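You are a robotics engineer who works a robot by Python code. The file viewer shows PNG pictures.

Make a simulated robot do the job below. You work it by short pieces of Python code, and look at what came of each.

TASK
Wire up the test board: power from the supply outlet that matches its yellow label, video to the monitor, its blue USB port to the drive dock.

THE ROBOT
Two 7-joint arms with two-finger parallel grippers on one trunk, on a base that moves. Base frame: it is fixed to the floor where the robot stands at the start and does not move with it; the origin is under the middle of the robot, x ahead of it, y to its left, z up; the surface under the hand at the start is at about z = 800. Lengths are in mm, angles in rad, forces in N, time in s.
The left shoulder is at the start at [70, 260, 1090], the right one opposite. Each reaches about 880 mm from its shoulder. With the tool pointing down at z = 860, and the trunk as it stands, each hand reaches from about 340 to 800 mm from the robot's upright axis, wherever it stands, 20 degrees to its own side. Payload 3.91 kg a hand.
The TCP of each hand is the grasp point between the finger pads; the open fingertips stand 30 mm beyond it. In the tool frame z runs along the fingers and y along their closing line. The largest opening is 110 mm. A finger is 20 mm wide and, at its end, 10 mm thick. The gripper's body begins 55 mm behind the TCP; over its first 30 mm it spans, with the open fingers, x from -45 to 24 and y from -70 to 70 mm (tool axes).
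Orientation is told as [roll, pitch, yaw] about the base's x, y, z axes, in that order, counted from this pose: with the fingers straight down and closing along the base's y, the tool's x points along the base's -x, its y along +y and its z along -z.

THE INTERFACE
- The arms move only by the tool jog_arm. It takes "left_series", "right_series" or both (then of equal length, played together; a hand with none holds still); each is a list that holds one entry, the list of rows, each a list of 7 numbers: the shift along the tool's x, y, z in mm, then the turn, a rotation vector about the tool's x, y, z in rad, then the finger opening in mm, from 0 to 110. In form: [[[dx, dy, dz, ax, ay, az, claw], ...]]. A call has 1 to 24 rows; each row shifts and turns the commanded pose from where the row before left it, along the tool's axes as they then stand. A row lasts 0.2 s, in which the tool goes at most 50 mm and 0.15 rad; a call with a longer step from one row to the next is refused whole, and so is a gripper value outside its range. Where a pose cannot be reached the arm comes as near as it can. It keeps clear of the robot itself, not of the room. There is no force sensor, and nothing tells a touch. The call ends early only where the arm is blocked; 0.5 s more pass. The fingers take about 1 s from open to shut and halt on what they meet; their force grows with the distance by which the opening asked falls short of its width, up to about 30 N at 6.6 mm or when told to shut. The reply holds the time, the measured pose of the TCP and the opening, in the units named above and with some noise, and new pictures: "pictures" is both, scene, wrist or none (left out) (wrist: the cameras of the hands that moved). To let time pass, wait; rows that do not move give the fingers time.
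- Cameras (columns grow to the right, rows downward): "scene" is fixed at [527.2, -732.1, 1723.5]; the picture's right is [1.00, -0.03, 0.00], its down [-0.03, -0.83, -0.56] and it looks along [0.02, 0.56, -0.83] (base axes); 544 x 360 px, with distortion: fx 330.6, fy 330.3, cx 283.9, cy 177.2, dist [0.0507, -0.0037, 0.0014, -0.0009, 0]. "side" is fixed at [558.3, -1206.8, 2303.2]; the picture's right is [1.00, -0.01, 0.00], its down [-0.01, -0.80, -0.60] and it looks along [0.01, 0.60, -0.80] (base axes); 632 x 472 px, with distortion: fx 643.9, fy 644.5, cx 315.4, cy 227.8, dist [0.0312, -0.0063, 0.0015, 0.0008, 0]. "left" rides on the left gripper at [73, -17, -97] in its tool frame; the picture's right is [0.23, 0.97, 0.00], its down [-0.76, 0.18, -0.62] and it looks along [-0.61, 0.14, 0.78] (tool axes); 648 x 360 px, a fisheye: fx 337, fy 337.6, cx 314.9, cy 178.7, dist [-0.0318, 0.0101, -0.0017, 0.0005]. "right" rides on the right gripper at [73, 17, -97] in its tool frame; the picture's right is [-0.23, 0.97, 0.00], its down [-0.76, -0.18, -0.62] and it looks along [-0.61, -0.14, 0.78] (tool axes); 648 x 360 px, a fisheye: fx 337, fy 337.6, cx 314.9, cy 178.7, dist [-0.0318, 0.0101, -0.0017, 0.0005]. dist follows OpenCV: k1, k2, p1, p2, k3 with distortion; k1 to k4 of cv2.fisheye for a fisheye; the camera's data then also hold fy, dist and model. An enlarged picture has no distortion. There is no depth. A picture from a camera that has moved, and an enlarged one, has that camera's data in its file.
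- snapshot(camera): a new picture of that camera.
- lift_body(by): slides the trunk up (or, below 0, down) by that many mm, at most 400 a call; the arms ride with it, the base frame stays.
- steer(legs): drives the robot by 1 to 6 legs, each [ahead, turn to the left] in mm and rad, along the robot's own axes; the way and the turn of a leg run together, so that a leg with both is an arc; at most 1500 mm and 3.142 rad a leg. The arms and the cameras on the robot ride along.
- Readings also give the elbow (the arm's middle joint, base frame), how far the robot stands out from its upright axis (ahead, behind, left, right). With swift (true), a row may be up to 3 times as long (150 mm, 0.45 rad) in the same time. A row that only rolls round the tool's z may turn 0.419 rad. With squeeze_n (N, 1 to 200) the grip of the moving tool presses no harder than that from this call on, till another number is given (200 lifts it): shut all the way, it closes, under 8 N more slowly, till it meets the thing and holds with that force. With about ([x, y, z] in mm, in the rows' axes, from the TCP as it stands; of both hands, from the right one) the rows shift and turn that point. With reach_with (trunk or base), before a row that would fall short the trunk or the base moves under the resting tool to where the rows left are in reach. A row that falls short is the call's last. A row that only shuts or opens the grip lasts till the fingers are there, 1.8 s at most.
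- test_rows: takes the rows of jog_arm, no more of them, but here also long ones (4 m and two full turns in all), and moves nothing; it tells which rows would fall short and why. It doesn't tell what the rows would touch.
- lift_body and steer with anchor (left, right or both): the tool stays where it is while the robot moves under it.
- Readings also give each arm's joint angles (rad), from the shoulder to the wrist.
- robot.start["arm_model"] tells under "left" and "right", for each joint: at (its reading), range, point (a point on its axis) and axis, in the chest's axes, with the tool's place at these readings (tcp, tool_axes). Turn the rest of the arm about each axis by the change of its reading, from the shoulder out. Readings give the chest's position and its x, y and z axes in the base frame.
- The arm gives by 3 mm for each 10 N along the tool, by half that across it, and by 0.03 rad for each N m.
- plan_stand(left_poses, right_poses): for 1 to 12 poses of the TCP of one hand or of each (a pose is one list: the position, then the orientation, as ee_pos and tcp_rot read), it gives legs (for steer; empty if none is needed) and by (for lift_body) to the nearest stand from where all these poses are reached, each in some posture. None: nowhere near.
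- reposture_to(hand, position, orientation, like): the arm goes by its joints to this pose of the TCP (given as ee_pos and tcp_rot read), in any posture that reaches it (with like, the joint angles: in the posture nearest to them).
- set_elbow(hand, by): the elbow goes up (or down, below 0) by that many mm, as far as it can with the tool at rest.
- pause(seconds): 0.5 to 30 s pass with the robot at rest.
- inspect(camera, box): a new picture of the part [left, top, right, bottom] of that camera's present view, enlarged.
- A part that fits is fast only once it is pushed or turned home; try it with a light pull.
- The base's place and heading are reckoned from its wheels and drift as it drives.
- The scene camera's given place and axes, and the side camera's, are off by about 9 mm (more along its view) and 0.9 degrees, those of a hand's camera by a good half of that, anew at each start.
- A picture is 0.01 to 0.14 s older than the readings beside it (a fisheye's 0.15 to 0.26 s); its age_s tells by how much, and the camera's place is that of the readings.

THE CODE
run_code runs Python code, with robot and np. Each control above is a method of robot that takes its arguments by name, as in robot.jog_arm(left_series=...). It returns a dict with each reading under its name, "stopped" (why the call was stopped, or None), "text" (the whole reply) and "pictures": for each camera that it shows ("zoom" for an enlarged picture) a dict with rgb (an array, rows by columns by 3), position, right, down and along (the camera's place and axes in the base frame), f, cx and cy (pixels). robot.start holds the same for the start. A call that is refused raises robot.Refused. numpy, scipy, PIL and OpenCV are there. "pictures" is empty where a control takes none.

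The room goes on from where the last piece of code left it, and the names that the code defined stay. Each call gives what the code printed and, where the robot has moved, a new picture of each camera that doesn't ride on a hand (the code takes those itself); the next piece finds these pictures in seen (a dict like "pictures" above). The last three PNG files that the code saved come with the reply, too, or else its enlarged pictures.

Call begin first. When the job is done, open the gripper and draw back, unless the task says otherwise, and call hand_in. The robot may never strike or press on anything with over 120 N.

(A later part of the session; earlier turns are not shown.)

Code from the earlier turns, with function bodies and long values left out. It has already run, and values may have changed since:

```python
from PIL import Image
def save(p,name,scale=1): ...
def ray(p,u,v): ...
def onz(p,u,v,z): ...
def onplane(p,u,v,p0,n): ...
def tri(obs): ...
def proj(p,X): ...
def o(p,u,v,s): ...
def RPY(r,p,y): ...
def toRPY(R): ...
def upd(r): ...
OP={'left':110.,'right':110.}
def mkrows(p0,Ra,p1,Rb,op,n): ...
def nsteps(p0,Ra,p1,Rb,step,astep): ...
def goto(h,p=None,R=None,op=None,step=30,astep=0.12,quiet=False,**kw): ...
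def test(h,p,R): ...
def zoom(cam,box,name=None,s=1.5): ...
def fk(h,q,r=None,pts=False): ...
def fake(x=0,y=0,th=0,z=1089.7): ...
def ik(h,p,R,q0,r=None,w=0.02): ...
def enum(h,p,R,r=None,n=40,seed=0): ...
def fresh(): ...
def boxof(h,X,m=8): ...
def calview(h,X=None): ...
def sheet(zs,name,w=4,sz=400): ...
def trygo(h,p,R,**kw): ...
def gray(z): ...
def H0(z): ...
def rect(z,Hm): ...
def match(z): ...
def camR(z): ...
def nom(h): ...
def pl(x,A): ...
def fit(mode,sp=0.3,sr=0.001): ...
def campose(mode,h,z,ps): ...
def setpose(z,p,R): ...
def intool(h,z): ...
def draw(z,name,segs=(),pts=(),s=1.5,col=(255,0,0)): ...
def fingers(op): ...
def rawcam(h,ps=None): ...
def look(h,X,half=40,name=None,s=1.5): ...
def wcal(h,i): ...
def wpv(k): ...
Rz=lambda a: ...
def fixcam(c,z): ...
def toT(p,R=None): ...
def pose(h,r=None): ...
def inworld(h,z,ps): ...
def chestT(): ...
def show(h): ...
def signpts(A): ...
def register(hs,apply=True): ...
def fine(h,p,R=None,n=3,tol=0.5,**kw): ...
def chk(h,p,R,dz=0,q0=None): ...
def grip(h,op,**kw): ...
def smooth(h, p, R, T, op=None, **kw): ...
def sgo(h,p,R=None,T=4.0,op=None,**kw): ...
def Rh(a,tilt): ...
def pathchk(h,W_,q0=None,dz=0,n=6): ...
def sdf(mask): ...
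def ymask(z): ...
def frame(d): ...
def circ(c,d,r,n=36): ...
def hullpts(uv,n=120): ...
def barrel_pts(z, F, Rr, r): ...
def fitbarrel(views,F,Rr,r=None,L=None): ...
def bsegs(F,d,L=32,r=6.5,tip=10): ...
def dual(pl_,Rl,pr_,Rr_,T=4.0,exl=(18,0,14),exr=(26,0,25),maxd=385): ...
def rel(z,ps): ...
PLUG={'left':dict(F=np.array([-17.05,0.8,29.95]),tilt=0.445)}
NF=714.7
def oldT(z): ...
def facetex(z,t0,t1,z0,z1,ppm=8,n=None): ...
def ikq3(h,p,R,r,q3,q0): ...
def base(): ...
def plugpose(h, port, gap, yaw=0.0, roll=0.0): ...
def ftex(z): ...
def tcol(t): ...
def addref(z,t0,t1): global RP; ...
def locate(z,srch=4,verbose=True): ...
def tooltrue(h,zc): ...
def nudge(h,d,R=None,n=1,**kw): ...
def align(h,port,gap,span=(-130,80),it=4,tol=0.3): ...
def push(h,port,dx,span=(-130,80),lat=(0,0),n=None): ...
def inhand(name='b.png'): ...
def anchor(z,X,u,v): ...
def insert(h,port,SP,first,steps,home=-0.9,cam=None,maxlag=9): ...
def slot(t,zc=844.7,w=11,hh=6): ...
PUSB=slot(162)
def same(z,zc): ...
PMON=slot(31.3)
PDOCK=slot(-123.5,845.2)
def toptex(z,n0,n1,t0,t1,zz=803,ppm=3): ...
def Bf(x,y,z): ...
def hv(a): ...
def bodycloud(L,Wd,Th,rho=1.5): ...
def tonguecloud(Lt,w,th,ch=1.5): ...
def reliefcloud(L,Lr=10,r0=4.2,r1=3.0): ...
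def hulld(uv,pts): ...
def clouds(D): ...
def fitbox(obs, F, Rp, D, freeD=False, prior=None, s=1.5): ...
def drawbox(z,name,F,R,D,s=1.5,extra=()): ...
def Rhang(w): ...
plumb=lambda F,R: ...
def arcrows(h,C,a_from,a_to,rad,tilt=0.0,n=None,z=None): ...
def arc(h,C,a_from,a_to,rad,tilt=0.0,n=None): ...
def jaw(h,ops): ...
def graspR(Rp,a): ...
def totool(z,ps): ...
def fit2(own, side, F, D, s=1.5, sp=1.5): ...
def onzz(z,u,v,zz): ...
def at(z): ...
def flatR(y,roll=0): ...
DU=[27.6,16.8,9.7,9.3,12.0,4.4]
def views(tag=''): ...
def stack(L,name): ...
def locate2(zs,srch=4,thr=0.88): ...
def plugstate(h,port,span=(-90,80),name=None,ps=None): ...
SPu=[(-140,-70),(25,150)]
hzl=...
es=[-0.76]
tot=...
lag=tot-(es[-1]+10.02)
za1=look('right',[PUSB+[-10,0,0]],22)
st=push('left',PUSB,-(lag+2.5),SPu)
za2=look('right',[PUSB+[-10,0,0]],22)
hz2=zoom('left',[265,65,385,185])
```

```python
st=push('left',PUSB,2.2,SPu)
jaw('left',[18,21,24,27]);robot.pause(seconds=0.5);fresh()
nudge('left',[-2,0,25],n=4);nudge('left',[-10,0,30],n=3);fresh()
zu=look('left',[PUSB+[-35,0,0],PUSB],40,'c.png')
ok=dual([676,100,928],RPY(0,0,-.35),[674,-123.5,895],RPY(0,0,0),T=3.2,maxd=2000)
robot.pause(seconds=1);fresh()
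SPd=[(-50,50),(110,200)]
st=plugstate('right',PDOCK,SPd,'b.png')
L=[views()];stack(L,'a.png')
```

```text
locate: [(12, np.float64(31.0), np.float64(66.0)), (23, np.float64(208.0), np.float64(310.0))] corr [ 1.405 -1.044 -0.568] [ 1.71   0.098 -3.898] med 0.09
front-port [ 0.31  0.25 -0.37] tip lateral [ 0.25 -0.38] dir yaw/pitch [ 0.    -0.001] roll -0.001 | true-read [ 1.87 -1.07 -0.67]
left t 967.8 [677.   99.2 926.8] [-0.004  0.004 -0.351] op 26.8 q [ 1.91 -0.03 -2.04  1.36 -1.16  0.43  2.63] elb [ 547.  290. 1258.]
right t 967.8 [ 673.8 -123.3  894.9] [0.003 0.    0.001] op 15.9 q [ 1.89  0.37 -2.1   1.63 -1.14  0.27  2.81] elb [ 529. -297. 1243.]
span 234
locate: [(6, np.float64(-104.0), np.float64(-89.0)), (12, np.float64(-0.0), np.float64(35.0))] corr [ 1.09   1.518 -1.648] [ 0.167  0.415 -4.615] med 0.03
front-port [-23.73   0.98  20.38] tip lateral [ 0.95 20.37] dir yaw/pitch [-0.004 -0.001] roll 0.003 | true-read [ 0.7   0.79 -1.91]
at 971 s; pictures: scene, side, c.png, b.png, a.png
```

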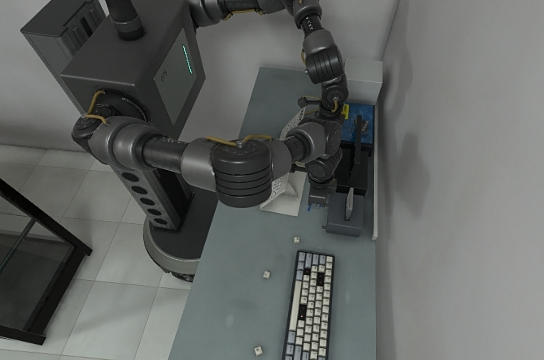

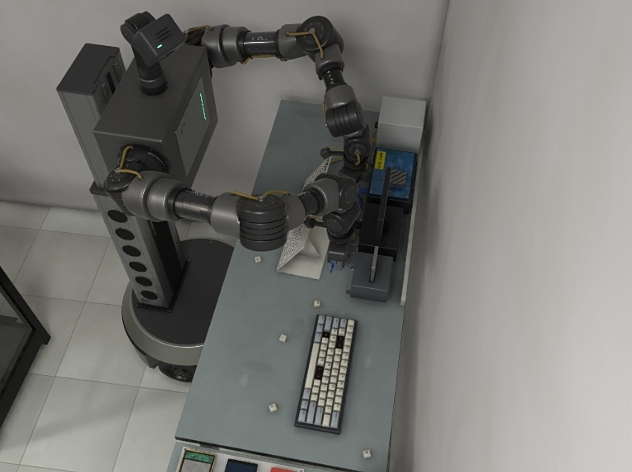

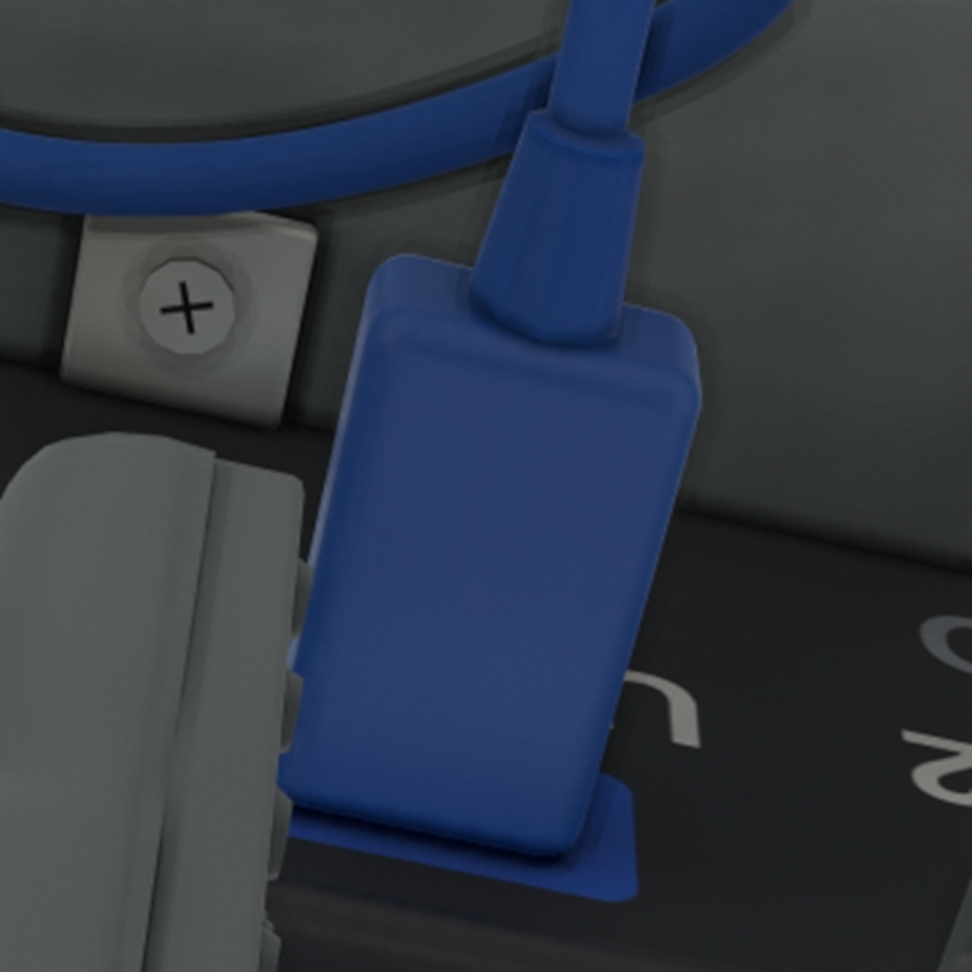

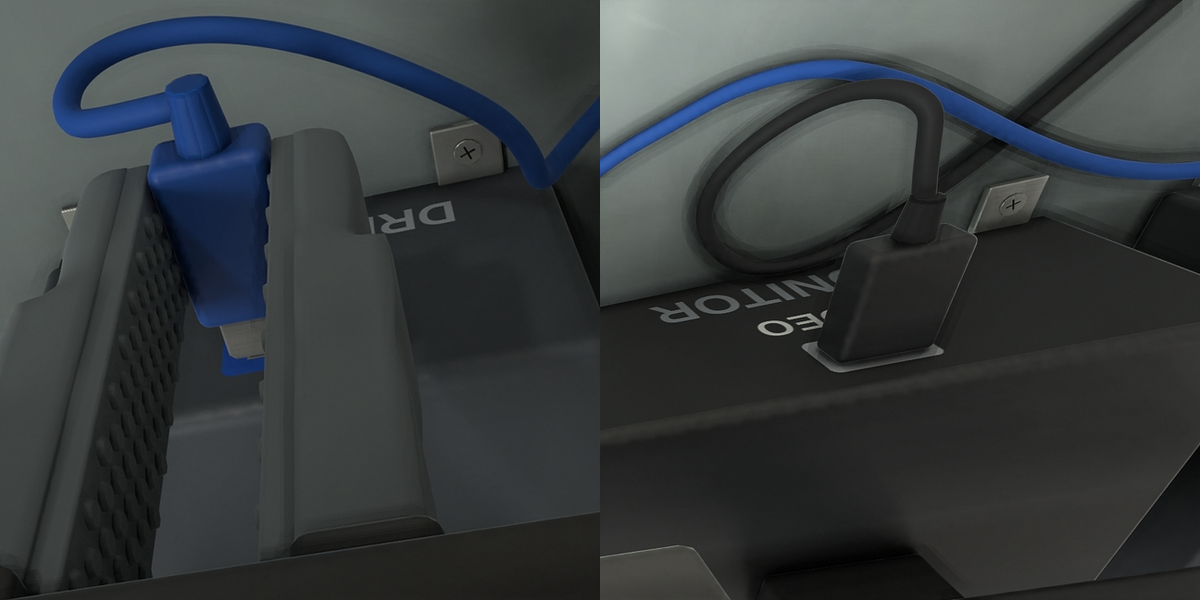

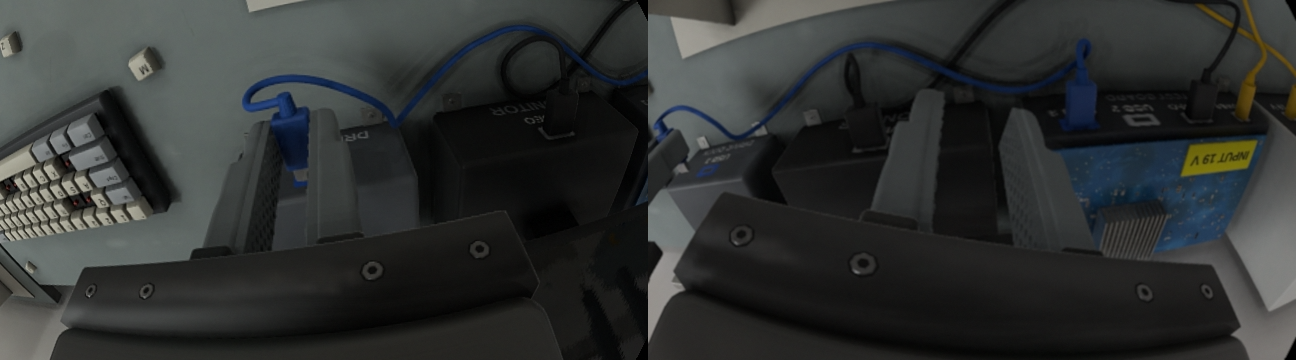

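```python
SPd=[(-45,55),(110,200)]
st=align('right',PDOCK,19,SPd,it=2);show('right')
fresh();st=plugstate('right',PDOCK,SPd,'c.png')
zll=look('left',[PDOCK+[-25,0,0],PDOCK+[0,0,0]],20,'a.png')
hzr=zoom('right',[235,70,355,190],'b.png');hzrt=intool('right',hzr)
```

```text
locate: [(6, np.float64(-104.0), np.float64(-89.0)), (12, np.float64(-0.0), np.float64(35.0))] corr [ 1.236  1.524 -1.759] [ 0.154  0.455 -4.052] med 0.06
front-port [-23.58   1.04  20.26] tip lateral [ 1.01 20.26] dir yaw/pitch [-0.003 -0.001] roll 0.003 | true-read [ 0.85  0.84 -2.02]
locate: [(6, np.float64(-138.0), np.float64(-89.0)), (14, np.float64(-0.0), np.float64(42.0))] corr [ 0.922  2.014 -1.613] [ 0.49   0.27  -3.549] med 0.04
front-port [-19.43   0.73   0.66] tip lateral [0.7  0.66] dir yaw/pitch [-0.003 -0.   ] roll 0.004 | true-read [ 0.92  1.01 -2.03]
locate: [(6, np.float64(-138.0), np.float64(-89.0)), (14, np.float64(-0.0), np.float64(42.0))] corr [ 1.342  1.706 -2.066] [ 0.932  0.482 -3.636] med 0.04
front-port [-19.    -0.38  -0.52] tip lateral [-0.41 -0.53] dir yaw/pitch [-0.003 -0.   ] roll 0.004 | true-read [ 1.32  1.54 -2.92]
right t 974.5 [ 677.9 -125.5  875. ] [0.003 0.    0.001] op 15.9 q [ 1.84  0.36 -2.11  1.59 -1.12  0.25  2.79] elb [ 534. -298. 1228.]
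locate: [(6, np.float64(-138.0), np.float64(-89.0)), (14, np.float64(-0.0), np.float64(42.0))] corr [ 1.383  1.62  -2.14 ] [ 1.122  0.443 -3.6  ] med 0.05
front-port [-18.95  -0.44  -0.5 ] tip lateral [-0.47 -0.5 ] dir yaw/pitch [-0.003 -0.   ] roll 0.004 | true-read [ 1.36  1.48 -2.99]
at 975 s; pictures: scene, side, c.png, a.png, b.png
```

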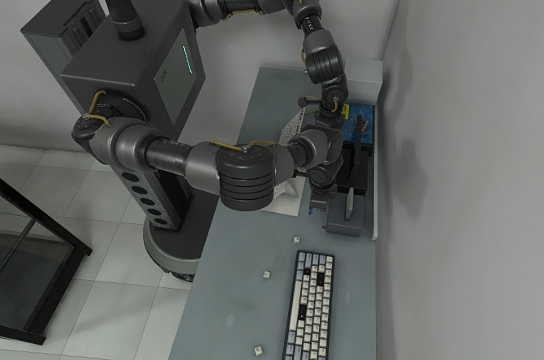

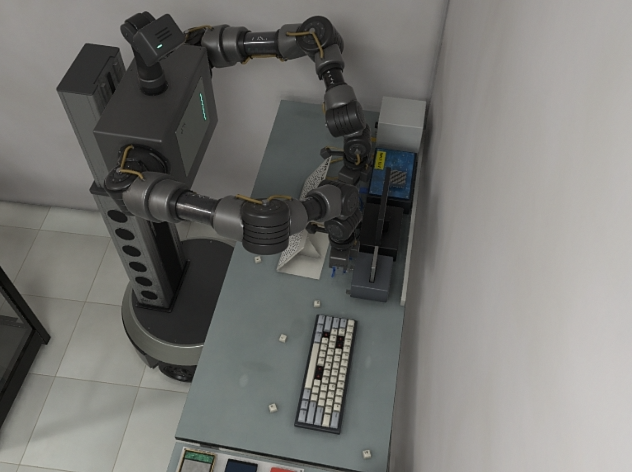

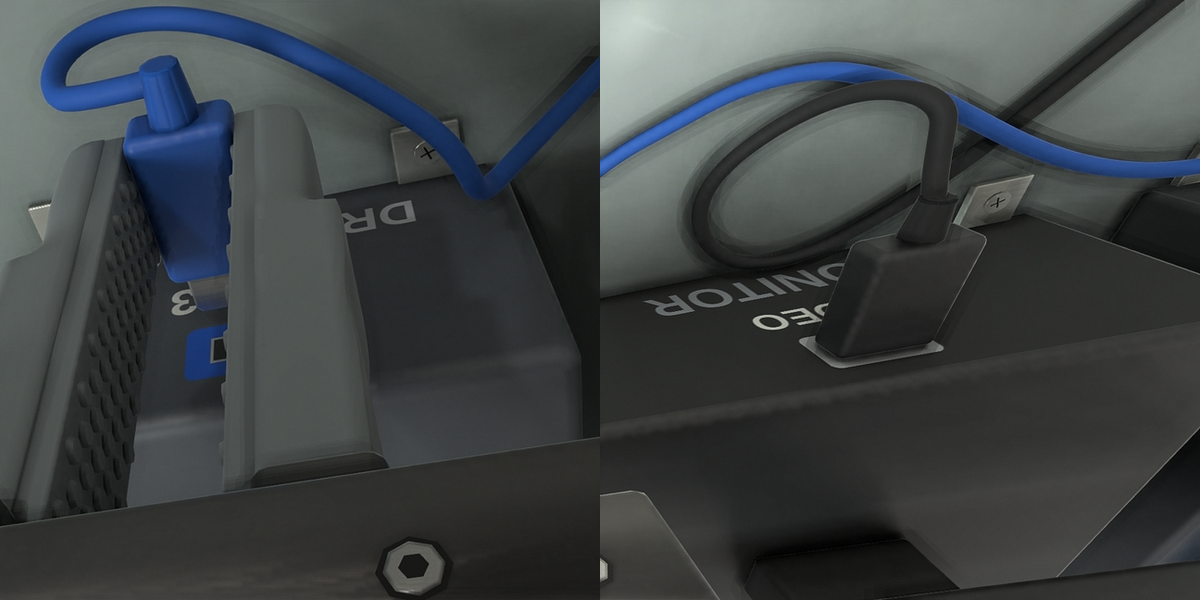

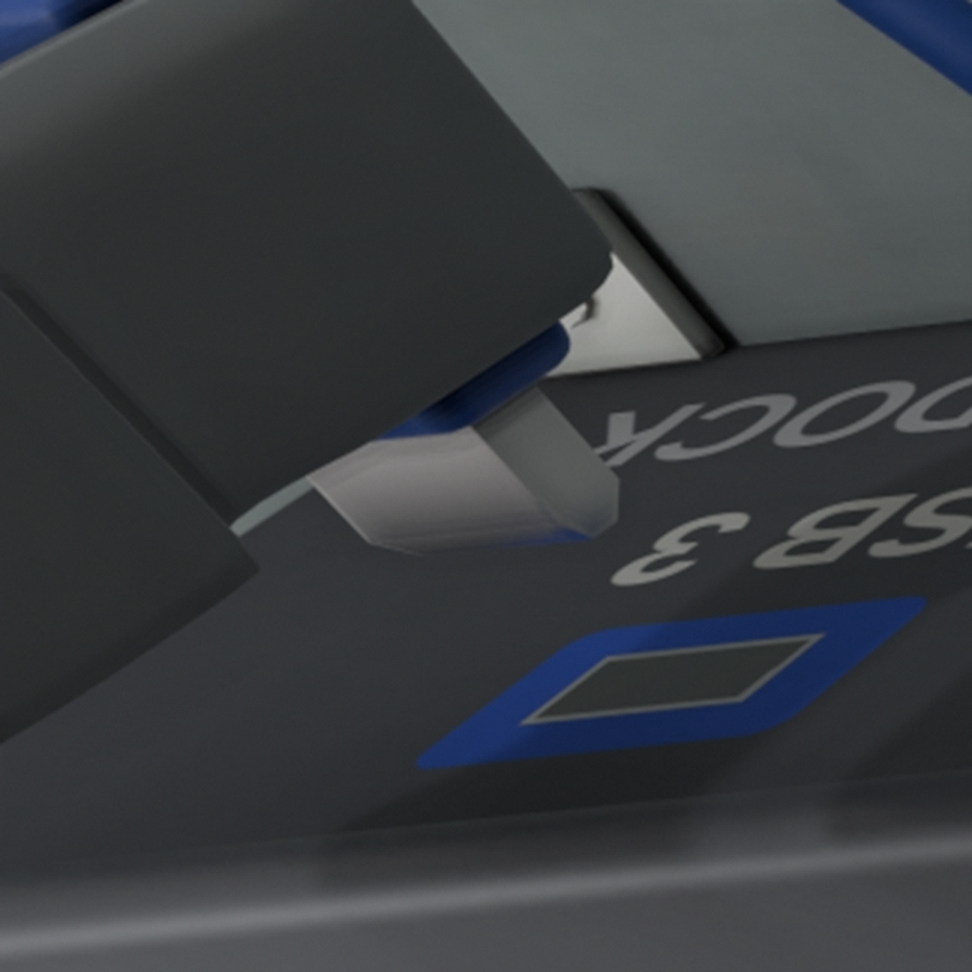

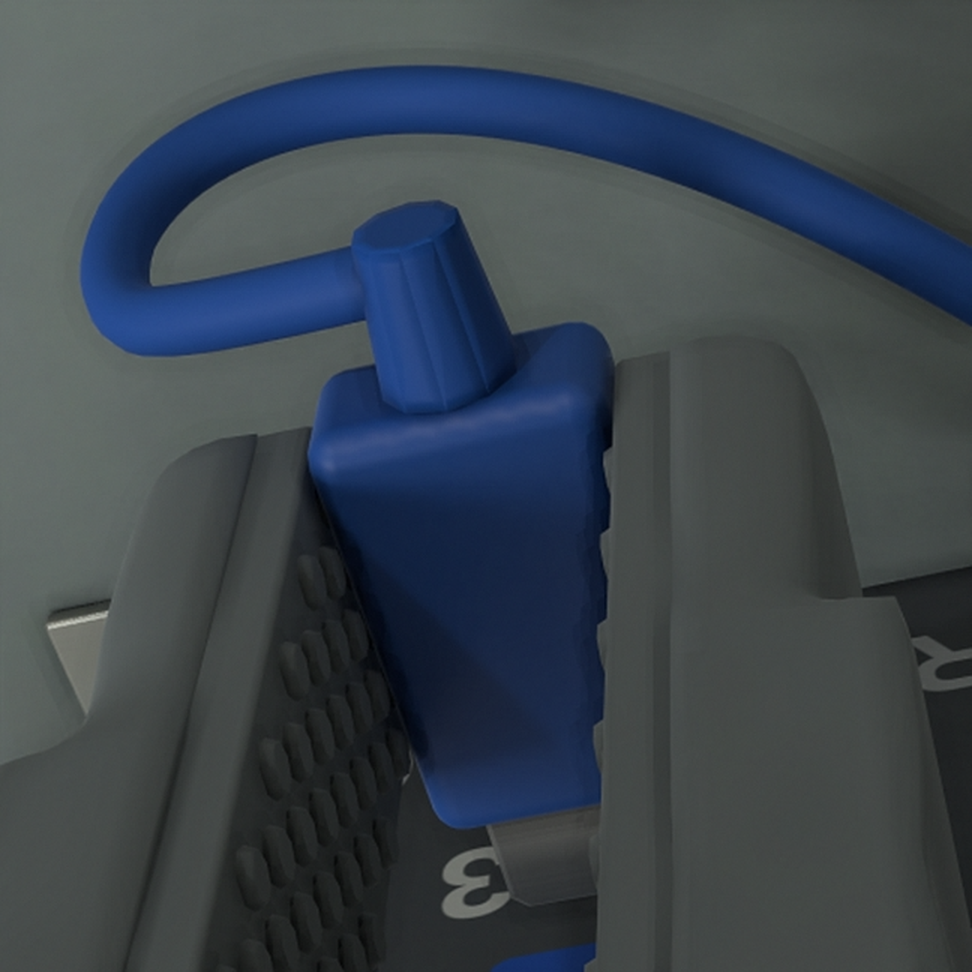

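```python
za=anchor(zll,PDOCK,(673+.5)/1.5-.5,(679+.5)/1.5-.5)
print((proj(za,PDOCK+np.array([[0,a*6.55,b*2.65] for a,b in((-1,-1),(1,-1),(1,1),(-1,1))]))+.5)*1.5-.5)
zt=rel(za,(st['p'],st['R']))
sideR=[(zt,'t',[(537,387),(578,434),(617,480),(617,517),(594,537),(500,547),(415,553),(368,543),(338,510),(310,480)]),(zt,'b',[(560,323),(570,345),(563,362),(540,380)])]
ownR=[(hzrt,'b',[(345,370),(370,365),(520,335),(580,322),(604,338),(322,388),(309,450),(315,480),(410,750),(438,815),(458,828),(520,817),(590,804)]),
      (hzrt,'t',[(488,830),(500,865),(512,898),(530,906),(585,896)])]
FR,RR,off=fit2(ownR,sideR,np.array([-16.5,0,27.]),DU,sp=0.15)
drawbox(zt,'a.png',FR+off,RR,DU);drawbox(hzrt,'b.png',FR,RR,DU)
```

```text
cam shift [ 0.021  0.242 -0.299]
[[607.107 663.17 ]
 [805.2   642.97 ]
 [740.441 695.202]
 [538.855 715.56 ]]
F [-15.23   0.45  25.66] dir [-1.    -0.003  0.027] wide [-0.003  1.    -0.003] off [ 0.08 -0.08 -0.07] rms 0.157 sd [0.16  0.087 0.246 0.007 0.008 0.003]
at 975 s; pictures: a.png, b.png
```

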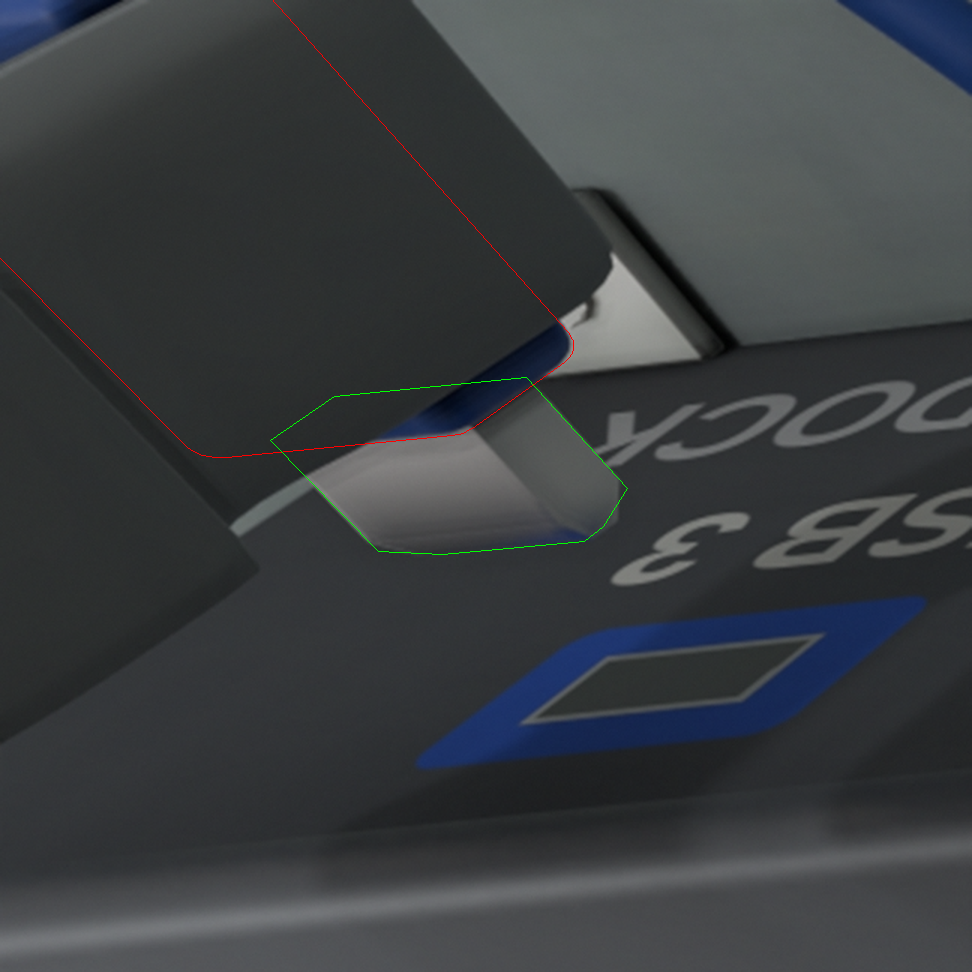

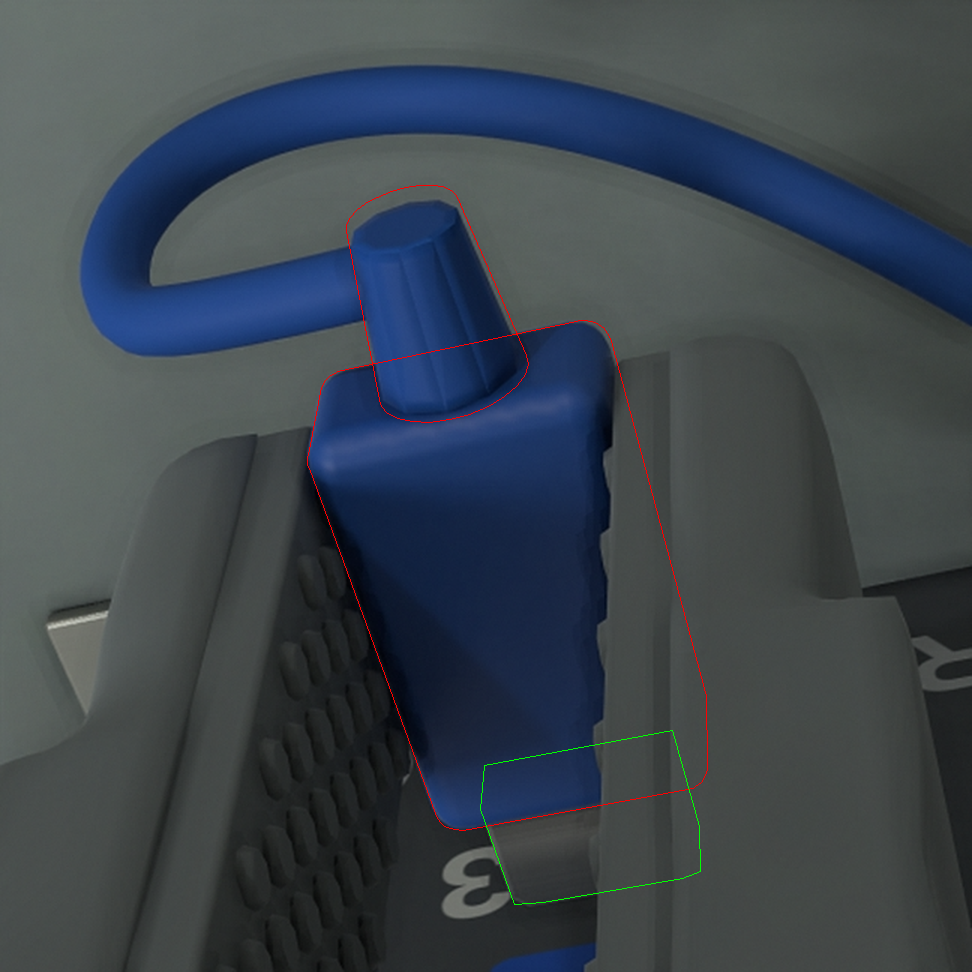

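```python
PLUG['right']=dict(F=np.array([-15.3,0.4,25.8]),tilt=0.005)
st=align('right',PDOCK,12,SPd,it=4,tol=0.4);show('right')
if np.abs(st['tip'][1:]).max()<0.75:
    st=push('right',PDOCK,2,SPd,lat=tuple(-0.7*st['tip'][1:]))
    if np.abs(st['tip'][1:]).max()<0.9:
        e00=st['e'][0]
        st,lag=insert('right',PDOCK,SPd,3.5,[3,3,2.5,2,2,2,1.5],cam='left')
```

```text
locate: [(6, np.float64(-138.0), np.float64(-89.0)), (14, np.float64(-0.0), np.float64(42.0))] corr [ 1.38   1.642 -2.132] [ 1.056  0.445 -3.587] med 0.04
front-port [-20.1   -0.01   1.12] tip lateral [-0.04  1.08] dir yaw/pitch [-0.003 -0.005] roll 0.004 | true-read [ 1.36  1.5  -2.98]
locate: [(4, np.float64(-99.0), np.float64(-89.0)), (14, np.float64(-0.0), np.float64(42.0))] corr [ 0.692  2.253 -1.911] [ 0.425  0.667 -3.942] med 0.03
front-port [-12.55  -0.11  -0.35] tip lateral [-0.14 -0.4 ] dir yaw/pitch [-0.003 -0.005] roll 0.004 | true-read [ 0.97  1.86 -1.15]
right t 976.8 [ 685.9 -125.9  871.8] [0.003 0.    0.001] op 15.9 q [ 1.84  0.35 -2.12  1.55 -1.12  0.26  2.76] elb [ 538. -292. 1228.]
locate: [(6, np.float64(-104.0), np.float64(-89.0)), (14, np.float64(-0.0), np.float64(42.0))] corr [ 0.028  1.888 -1.559] [ 0.457  0.538 -3.817] med 0.05
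front-port [-9.85 -0.05  0.29] tip lateral [-0.08  0.24] dir yaw/pitch [-0.003 -0.006] roll 0.003 | true-read [-0.33  1.64 -1.6 ]
locate: [(6, np.float64(-104.0), np.float64(-89.0)), (14, np.float64(-0.0), np.float64(42.0))] corr [ 0.026  1.889 -1.559] [ 0.455  0.527 -3.82 ] med 0.05
front-port [-9.85 -0.05  0.29] tip lateral [-0.08  0.24] dir yaw/pitch [-0.003 -0.006] roll 0.003 | true-read [-0.33  1.64 -1.6 ]
locate: [(6, np.float64(-104.0), np.float64(-89.0)), (14, np.float64(-0.0), np.float64(42.0))] corr [-0.283  1.958 -2.443] [ 0.477  0.876 -2.824] med 0.03
front-port [-7.97 -0.65  0.11] tip lateral [-0.68  0.05] dir yaw/pitch [-0.003 -0.007] roll 0.004 | true-read [-0.37  1.54 -2.67]
   pushed 3.5 lag 1.6
locate: [(6, np.float64(-104.0), np.float64(-89.0)), (14, np.float64(-0.0), np.float64(42.0))] corr [ 1.484  2.045 -1.859] [ 0.311  0.74  -1.516] med 0.03
front-port [-5.87 -0.09  0.24] tip lateral [-0.11  0.13] dir yaw/pitch [-0.002 -0.012] roll 0.006 | true-read [ 2.32  2.34 -1.76]
   pushed 6.5 lag 2.5
locate: [(6, np.float64(-104.0), np.float64(-89.0)), (14, np.float64(-0.0), np.float64(42.0))] corr [ 0.63   1.626 -1.528] [ 0.442  0.565 -3.638] med 0.06
front-port [-4.13  0.05  0.19] tip lateral [0.04 0.04] dir yaw/pitch [-0.001 -0.018] roll 0.003 | true-read [ 1.17  1.92 -1.42]
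   pushed 9.5 lag 3.8
locate: [(6, np.float64(-104.0), np.float64(-89.0)), (14, np.float64(-0.0), np.float64(42.0))] corr [ 0.801  1.974 -1.52 ] [ 0.28   0.752 -2.892] med 0.06
front-port [-0.62 -0.    0.04] tip lateral [-0.  -0.1] dir yaw/pitch [ 0.    -0.015] roll 0.005 | true-read [ 0.47  1.59 -1.91]
   pushed 12.0 lag 2.8
at 983 s; pictures: scene, side, a.png
```

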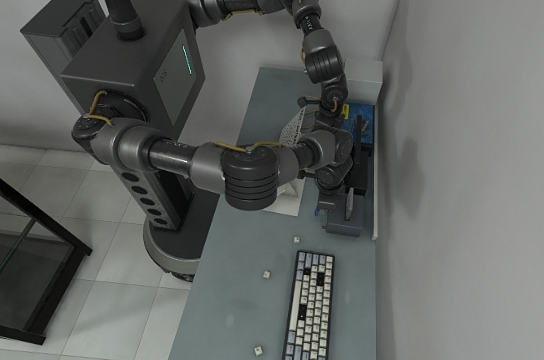

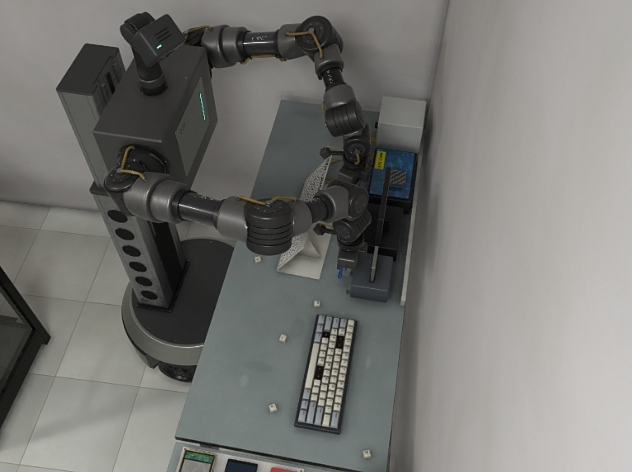

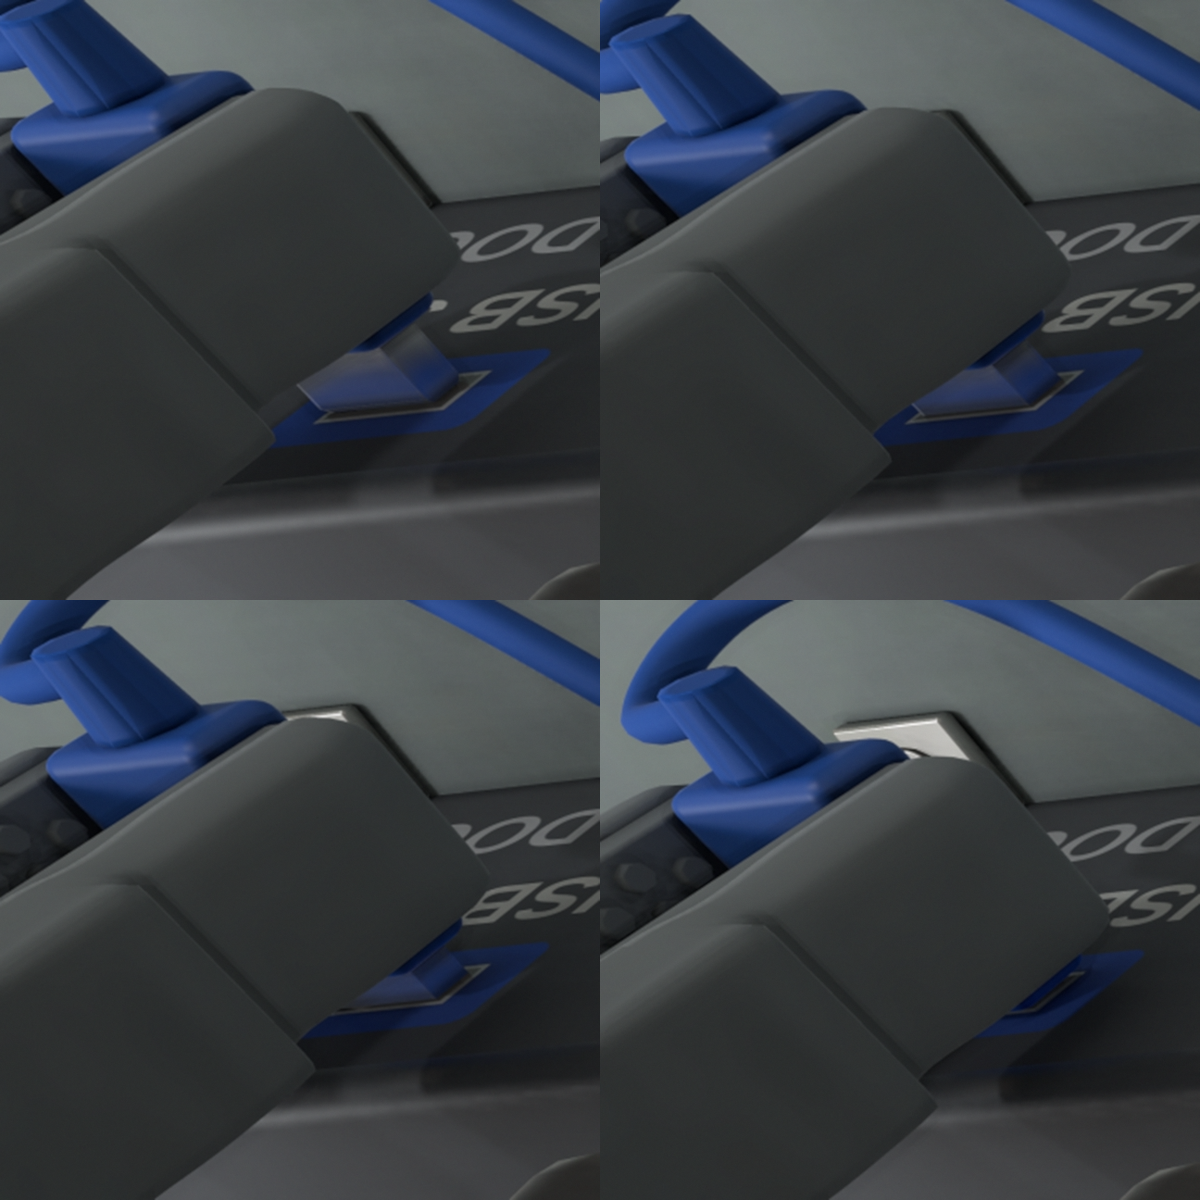

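```python
es=[-0.62];tot=12.0
for dx in (2.0,1.5,1.2,1.0):
    st=push('right',PDOCK,dx,SPd);es.append(st['e'][0]);tot+=dx
    if es[-1]>0.0 and es[-1]-es[-2]<0.2: break
lag=tot-(es[-1]+9.85);print(es,'lag',lag)
za1=look('left',[PDOCK+[-10,0,0]],22)
st=push('right',PDOCK,-(lag+2.5),SPd)
za2=look('left',[PDOCK+[-10,0,0]],22)
hz2=zoom('right',[235,70,355,190]);sheet([za1,za2,hzr,hz2],'a.png',2,600)
```

```text
locate: [(6, np.float64(-104.0), np.float64(-89.0)), (14, np.float64(-0.0), np.float64(42.0))] corr [ 0.635  2.209 -2.087] [-0.006  0.449 -3.151] med 0.05
front-port [0.12 0.03 0.03] tip lateral [ 0.01 -0.1 ] dir yaw/pitch [-0.002 -0.015] roll 0.004 | true-read [ 0.35  1.41 -3.52]
locate: [(6, np.float64(-104.0), np.float64(-89.0)), (14, np.float64(-0.0), np.float64(42.0))] corr [ 0.525  1.687 -2.455] [ 0.682  0.785 -2.391] med 0.05
front-port [0.07 0.05 0.17] tip lateral [0.03 0.01] dir yaw/pitch [-0.002 -0.019] roll 0.003 | true-read [ 0.29  1.44 -3.43]
[-0.62, np.float64(0.1233030339870993), np.float64(0.06849344810427738)] lag 5.581506551895723
locate: [(6, np.float64(-104.0), np.float64(-89.0)), (14, np.float64(-0.0), np.float64(42.0))] corr [ 0.798  1.524 -2.487] [-0.061  0.247 -3.073] med 0.04
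front-port [0.15 0.05 0.01] tip lateral [0.01 0.01] dir yaw/pitch [-0.005 -0.   ] roll 0.003 | true-read [ 0.42  1.39 -3.47]
at 987 s; pictures: scene, side, a.png
```

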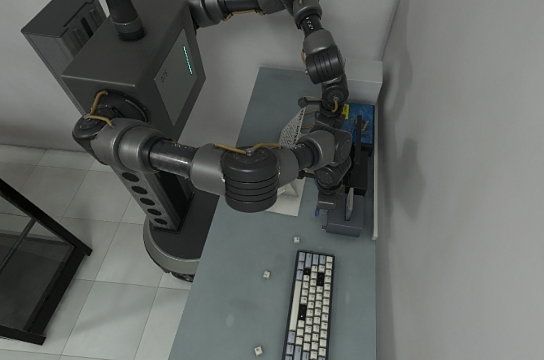

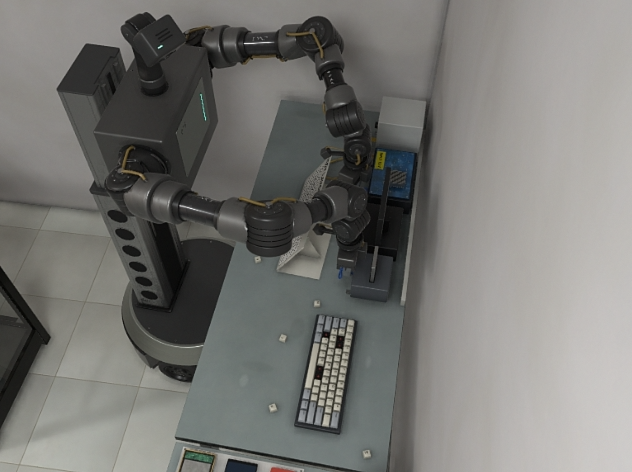

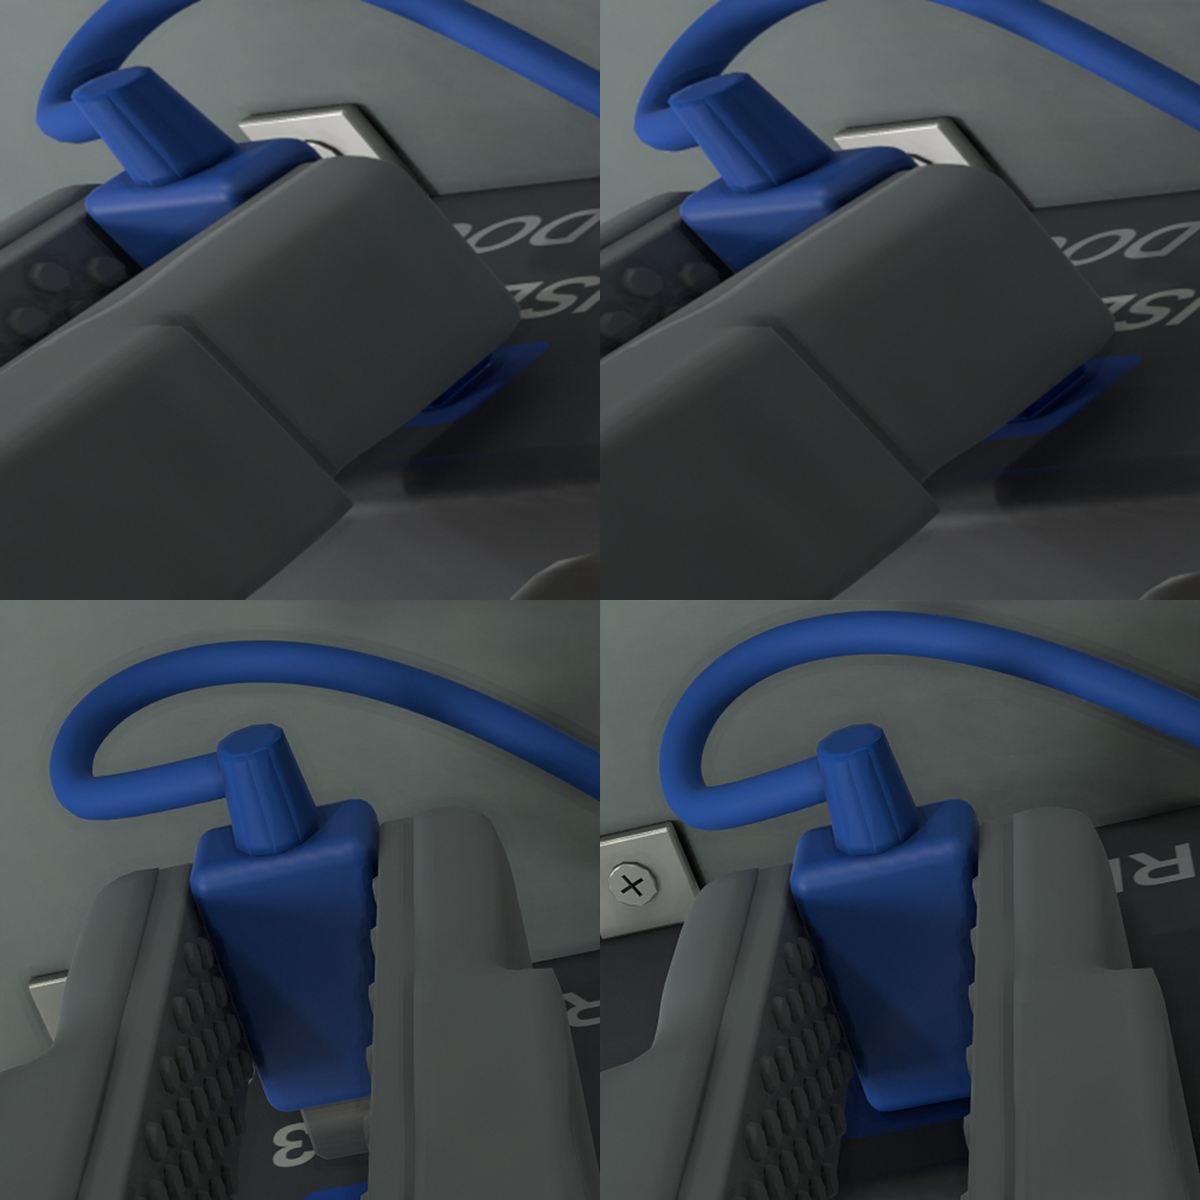

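```python
st=push('right',PDOCK,2.2,SPd)
jaw('right',[18,21,24,27]);robot.pause(seconds=0.5);fresh()
nudge('right',[-1,0,25],n=4);nudge('right',[-10,0,35],n=3);fresh();show('right')
grip('right',70);grip('left',70);robot.pause(seconds=1);fresh()
z1=look('right',[PDOCK+[-35,0,0],PDOCK],40);z2=look('left',[PDOCK+[-35,0,0],PDOCK],22)
z3=look('left',[PUSB+[-35,0,0],PUSB],35);z4=look('right',[PMON+[-35,0,0],PMON],30)
sheet([z1,z2,z3,z4],'a.png',2,600)
```

```text
locate: [(6, np.float64(-104.0), np.float64(-89.0)), (14, np.float64(-0.0), np.float64(42.0))] corr [ 0.473  1.62  -2.646] [ 0.581  0.715 -2.423] med 0.05
front-port [0.08 0.06 0.06] tip lateral [0.03 0.05] dir yaw/pitch [-0.004 -0.   ] roll 0.004 | true-read [ 0.34  1.45 -3.42]
right t 992.5 [ 687.3 -124.8  932.1] [ 0.003 -0.001 -0.003] op 26.9 q [ 1.91  0.37 -2.    1.56 -1.27  0.31  2.73] elb [ 529. -299. 1253.]
right t 993.5 [ 686.3 -125.   932.9] [ 0.003 -0.001 -0.003] op 69.7 q [ 1.9   0.37 -2.    1.55 -1.27  0.32  2.73] elb [ 531. -301. 1249.]
left t 994.3 [677.4  98.  927.4] [-0.004  0.004 -0.349] op 69.6 q [ 1.91 -0.03 -2.04  1.36 -1.16  0.44  2.63] elb [ 546.  291. 1260.]
at 996 s; pictures: scene, side, a.png
```

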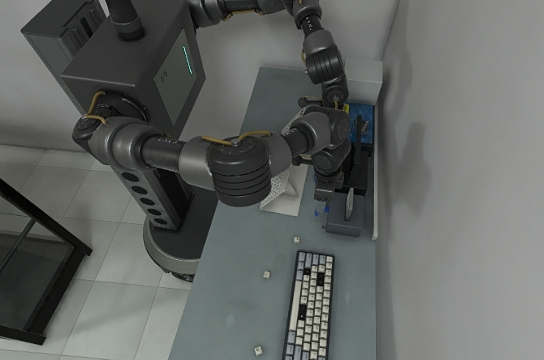

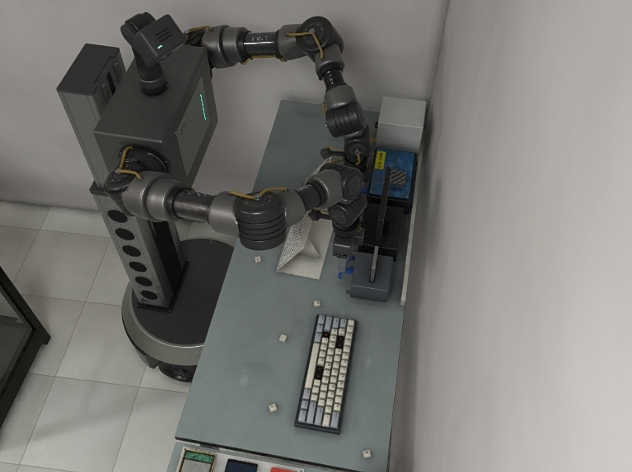

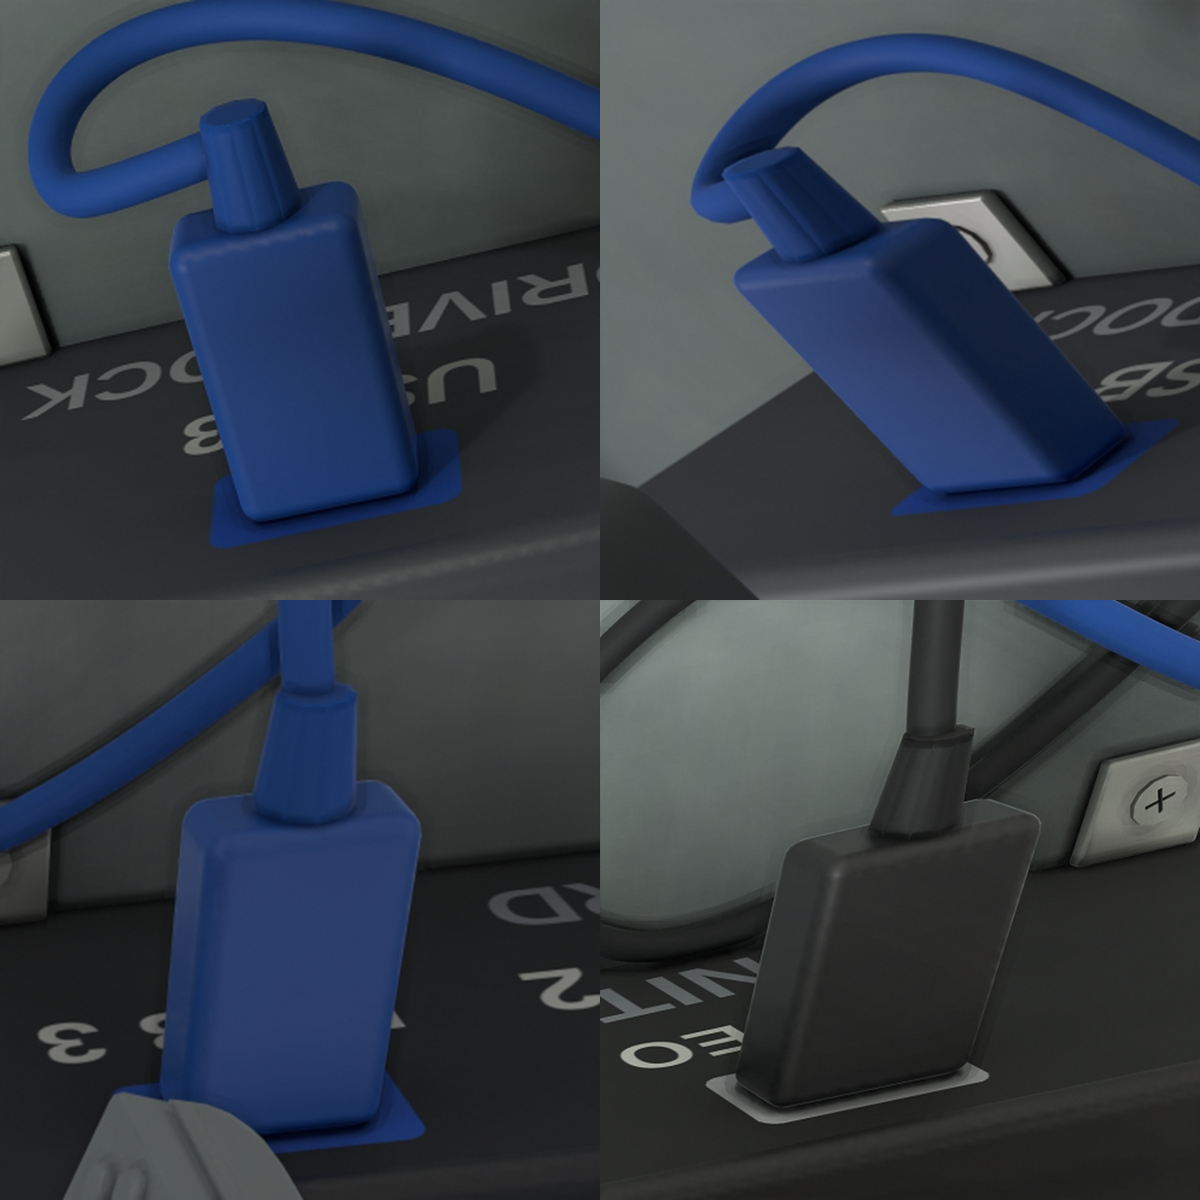

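```python
OP['left']=110;OP['right']=110
ok=dual([660,150,1000],RPY(0,0,-.35),[665,-125,1000],RPY(0,0,0.15),T=2.0,maxd=2000)
ok=dual([640,250,1000],RPY(0,0,-.15),[650,-125,1040],RPY(0,0,0.25),T=2.4,maxd=2000)
robot.pause(seconds=1);fresh()
zz=[look('left',[np.array([NF,t,845])+[-35,0,0],np.array([NF,t,845])],24) for t in (375.6,303.2,255.2,162.1)]
sheet(zz,'a.png',2,600)
ok=dual([620,220,1070],RPY(0,0,-.5),[620,-125,1070],RPY(0,0,0.4),T=2.0,maxd=2000)
ok=dual([545,190,1090],RPY(0,0,-.7),[530,-120,1090],RPY(0,0,0.6),T=2.6,maxd=2000)
robot.pause(seconds=3);fresh()
x=register(['left','right'],apply=False)
s0=robot.start['pictures'];s1={c:robot.snapshot(camera=c)['pictures'][c] for c in('scene','side')}
print(list(s0.keys()))
Image.fromarray(np.hstack([s0['side']['rgb'],s1['side']['rgb']])).save('b.png')
zoom('side',[270,90,440,320],'c.png')
```

```text
left t 998.3 [ 657.8  148.2 1001.3] [ 0.    -0.007 -0.35 ] op 109.3 q [ 2.06  0.12 -1.99  1.56 -1.22  0.49  2.64] elb [ 526.  350. 1315.]
right t 998.3 [ 665.2 -126.8 1000.7] [ 0.004 -0.003  0.153] op 110.2 q [ 2.08  0.39 -2.04  1.66 -1.26  0.44  2.65] elb [ 507. -308. 1310.]
span 285
left t 1001.0 [ 641.8  250.4 1000.7] [-0.001  0.003 -0.156] op 109.3 q [ 2.09  0.38 -2.01  1.76 -1.25  0.43  2.76] elb [ 506.  447. 1314.]
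right t 1001.0 [ 649.9 -124.6 1039.8] [-0.002 -0.     0.25 ] op 110.2 q [ 2.2   0.37 -2.09  1.71 -1.23  0.54  2.59] elb [ 486. -301. 1349.]
span 385
left t 1004.8 [ 620.8  221.1 1068.5] [ 0.003  0.002 -0.499] op 109.3 q [ 2.26  0.31 -2.02  1.78 -1.23  0.6   2.5 ] elb [ 479.  417. 1369.]
right t 1004.8 [ 619.9 -123.6 1070.6] [-0.001  0.003  0.394] op 110.2 q [ 2.28  0.41 -2.05  1.81 -1.25  0.59  2.51] elb [ 462. -312. 1367.]
span 364
left t 1007.7 [ 544.7  189.2 1089.7] [ 0.006  0.001 -0.693] op 109.3 q [ 2.34  0.31 -1.88  2.03 -1.19  0.62  2.61] elb [ 458.  419. 1398.]
right t 1007.7 [ 529.6 -121.1 1089. ] [ 0.003 -0.005  0.603] op 110.2 q [ 2.38  0.51 -1.93  2.16 -1.22  0.61  2.6 ] elb [ 426. -348. 1390.]
span 337
seen sign offset [0.004 0.349 0.329 0.001] rms px 0.2347052881233114 [140, 191]
['scene', 'right', 'left', 'side']
at 1012 s; pictures: scene, side, a.png, b.png, c.png
```

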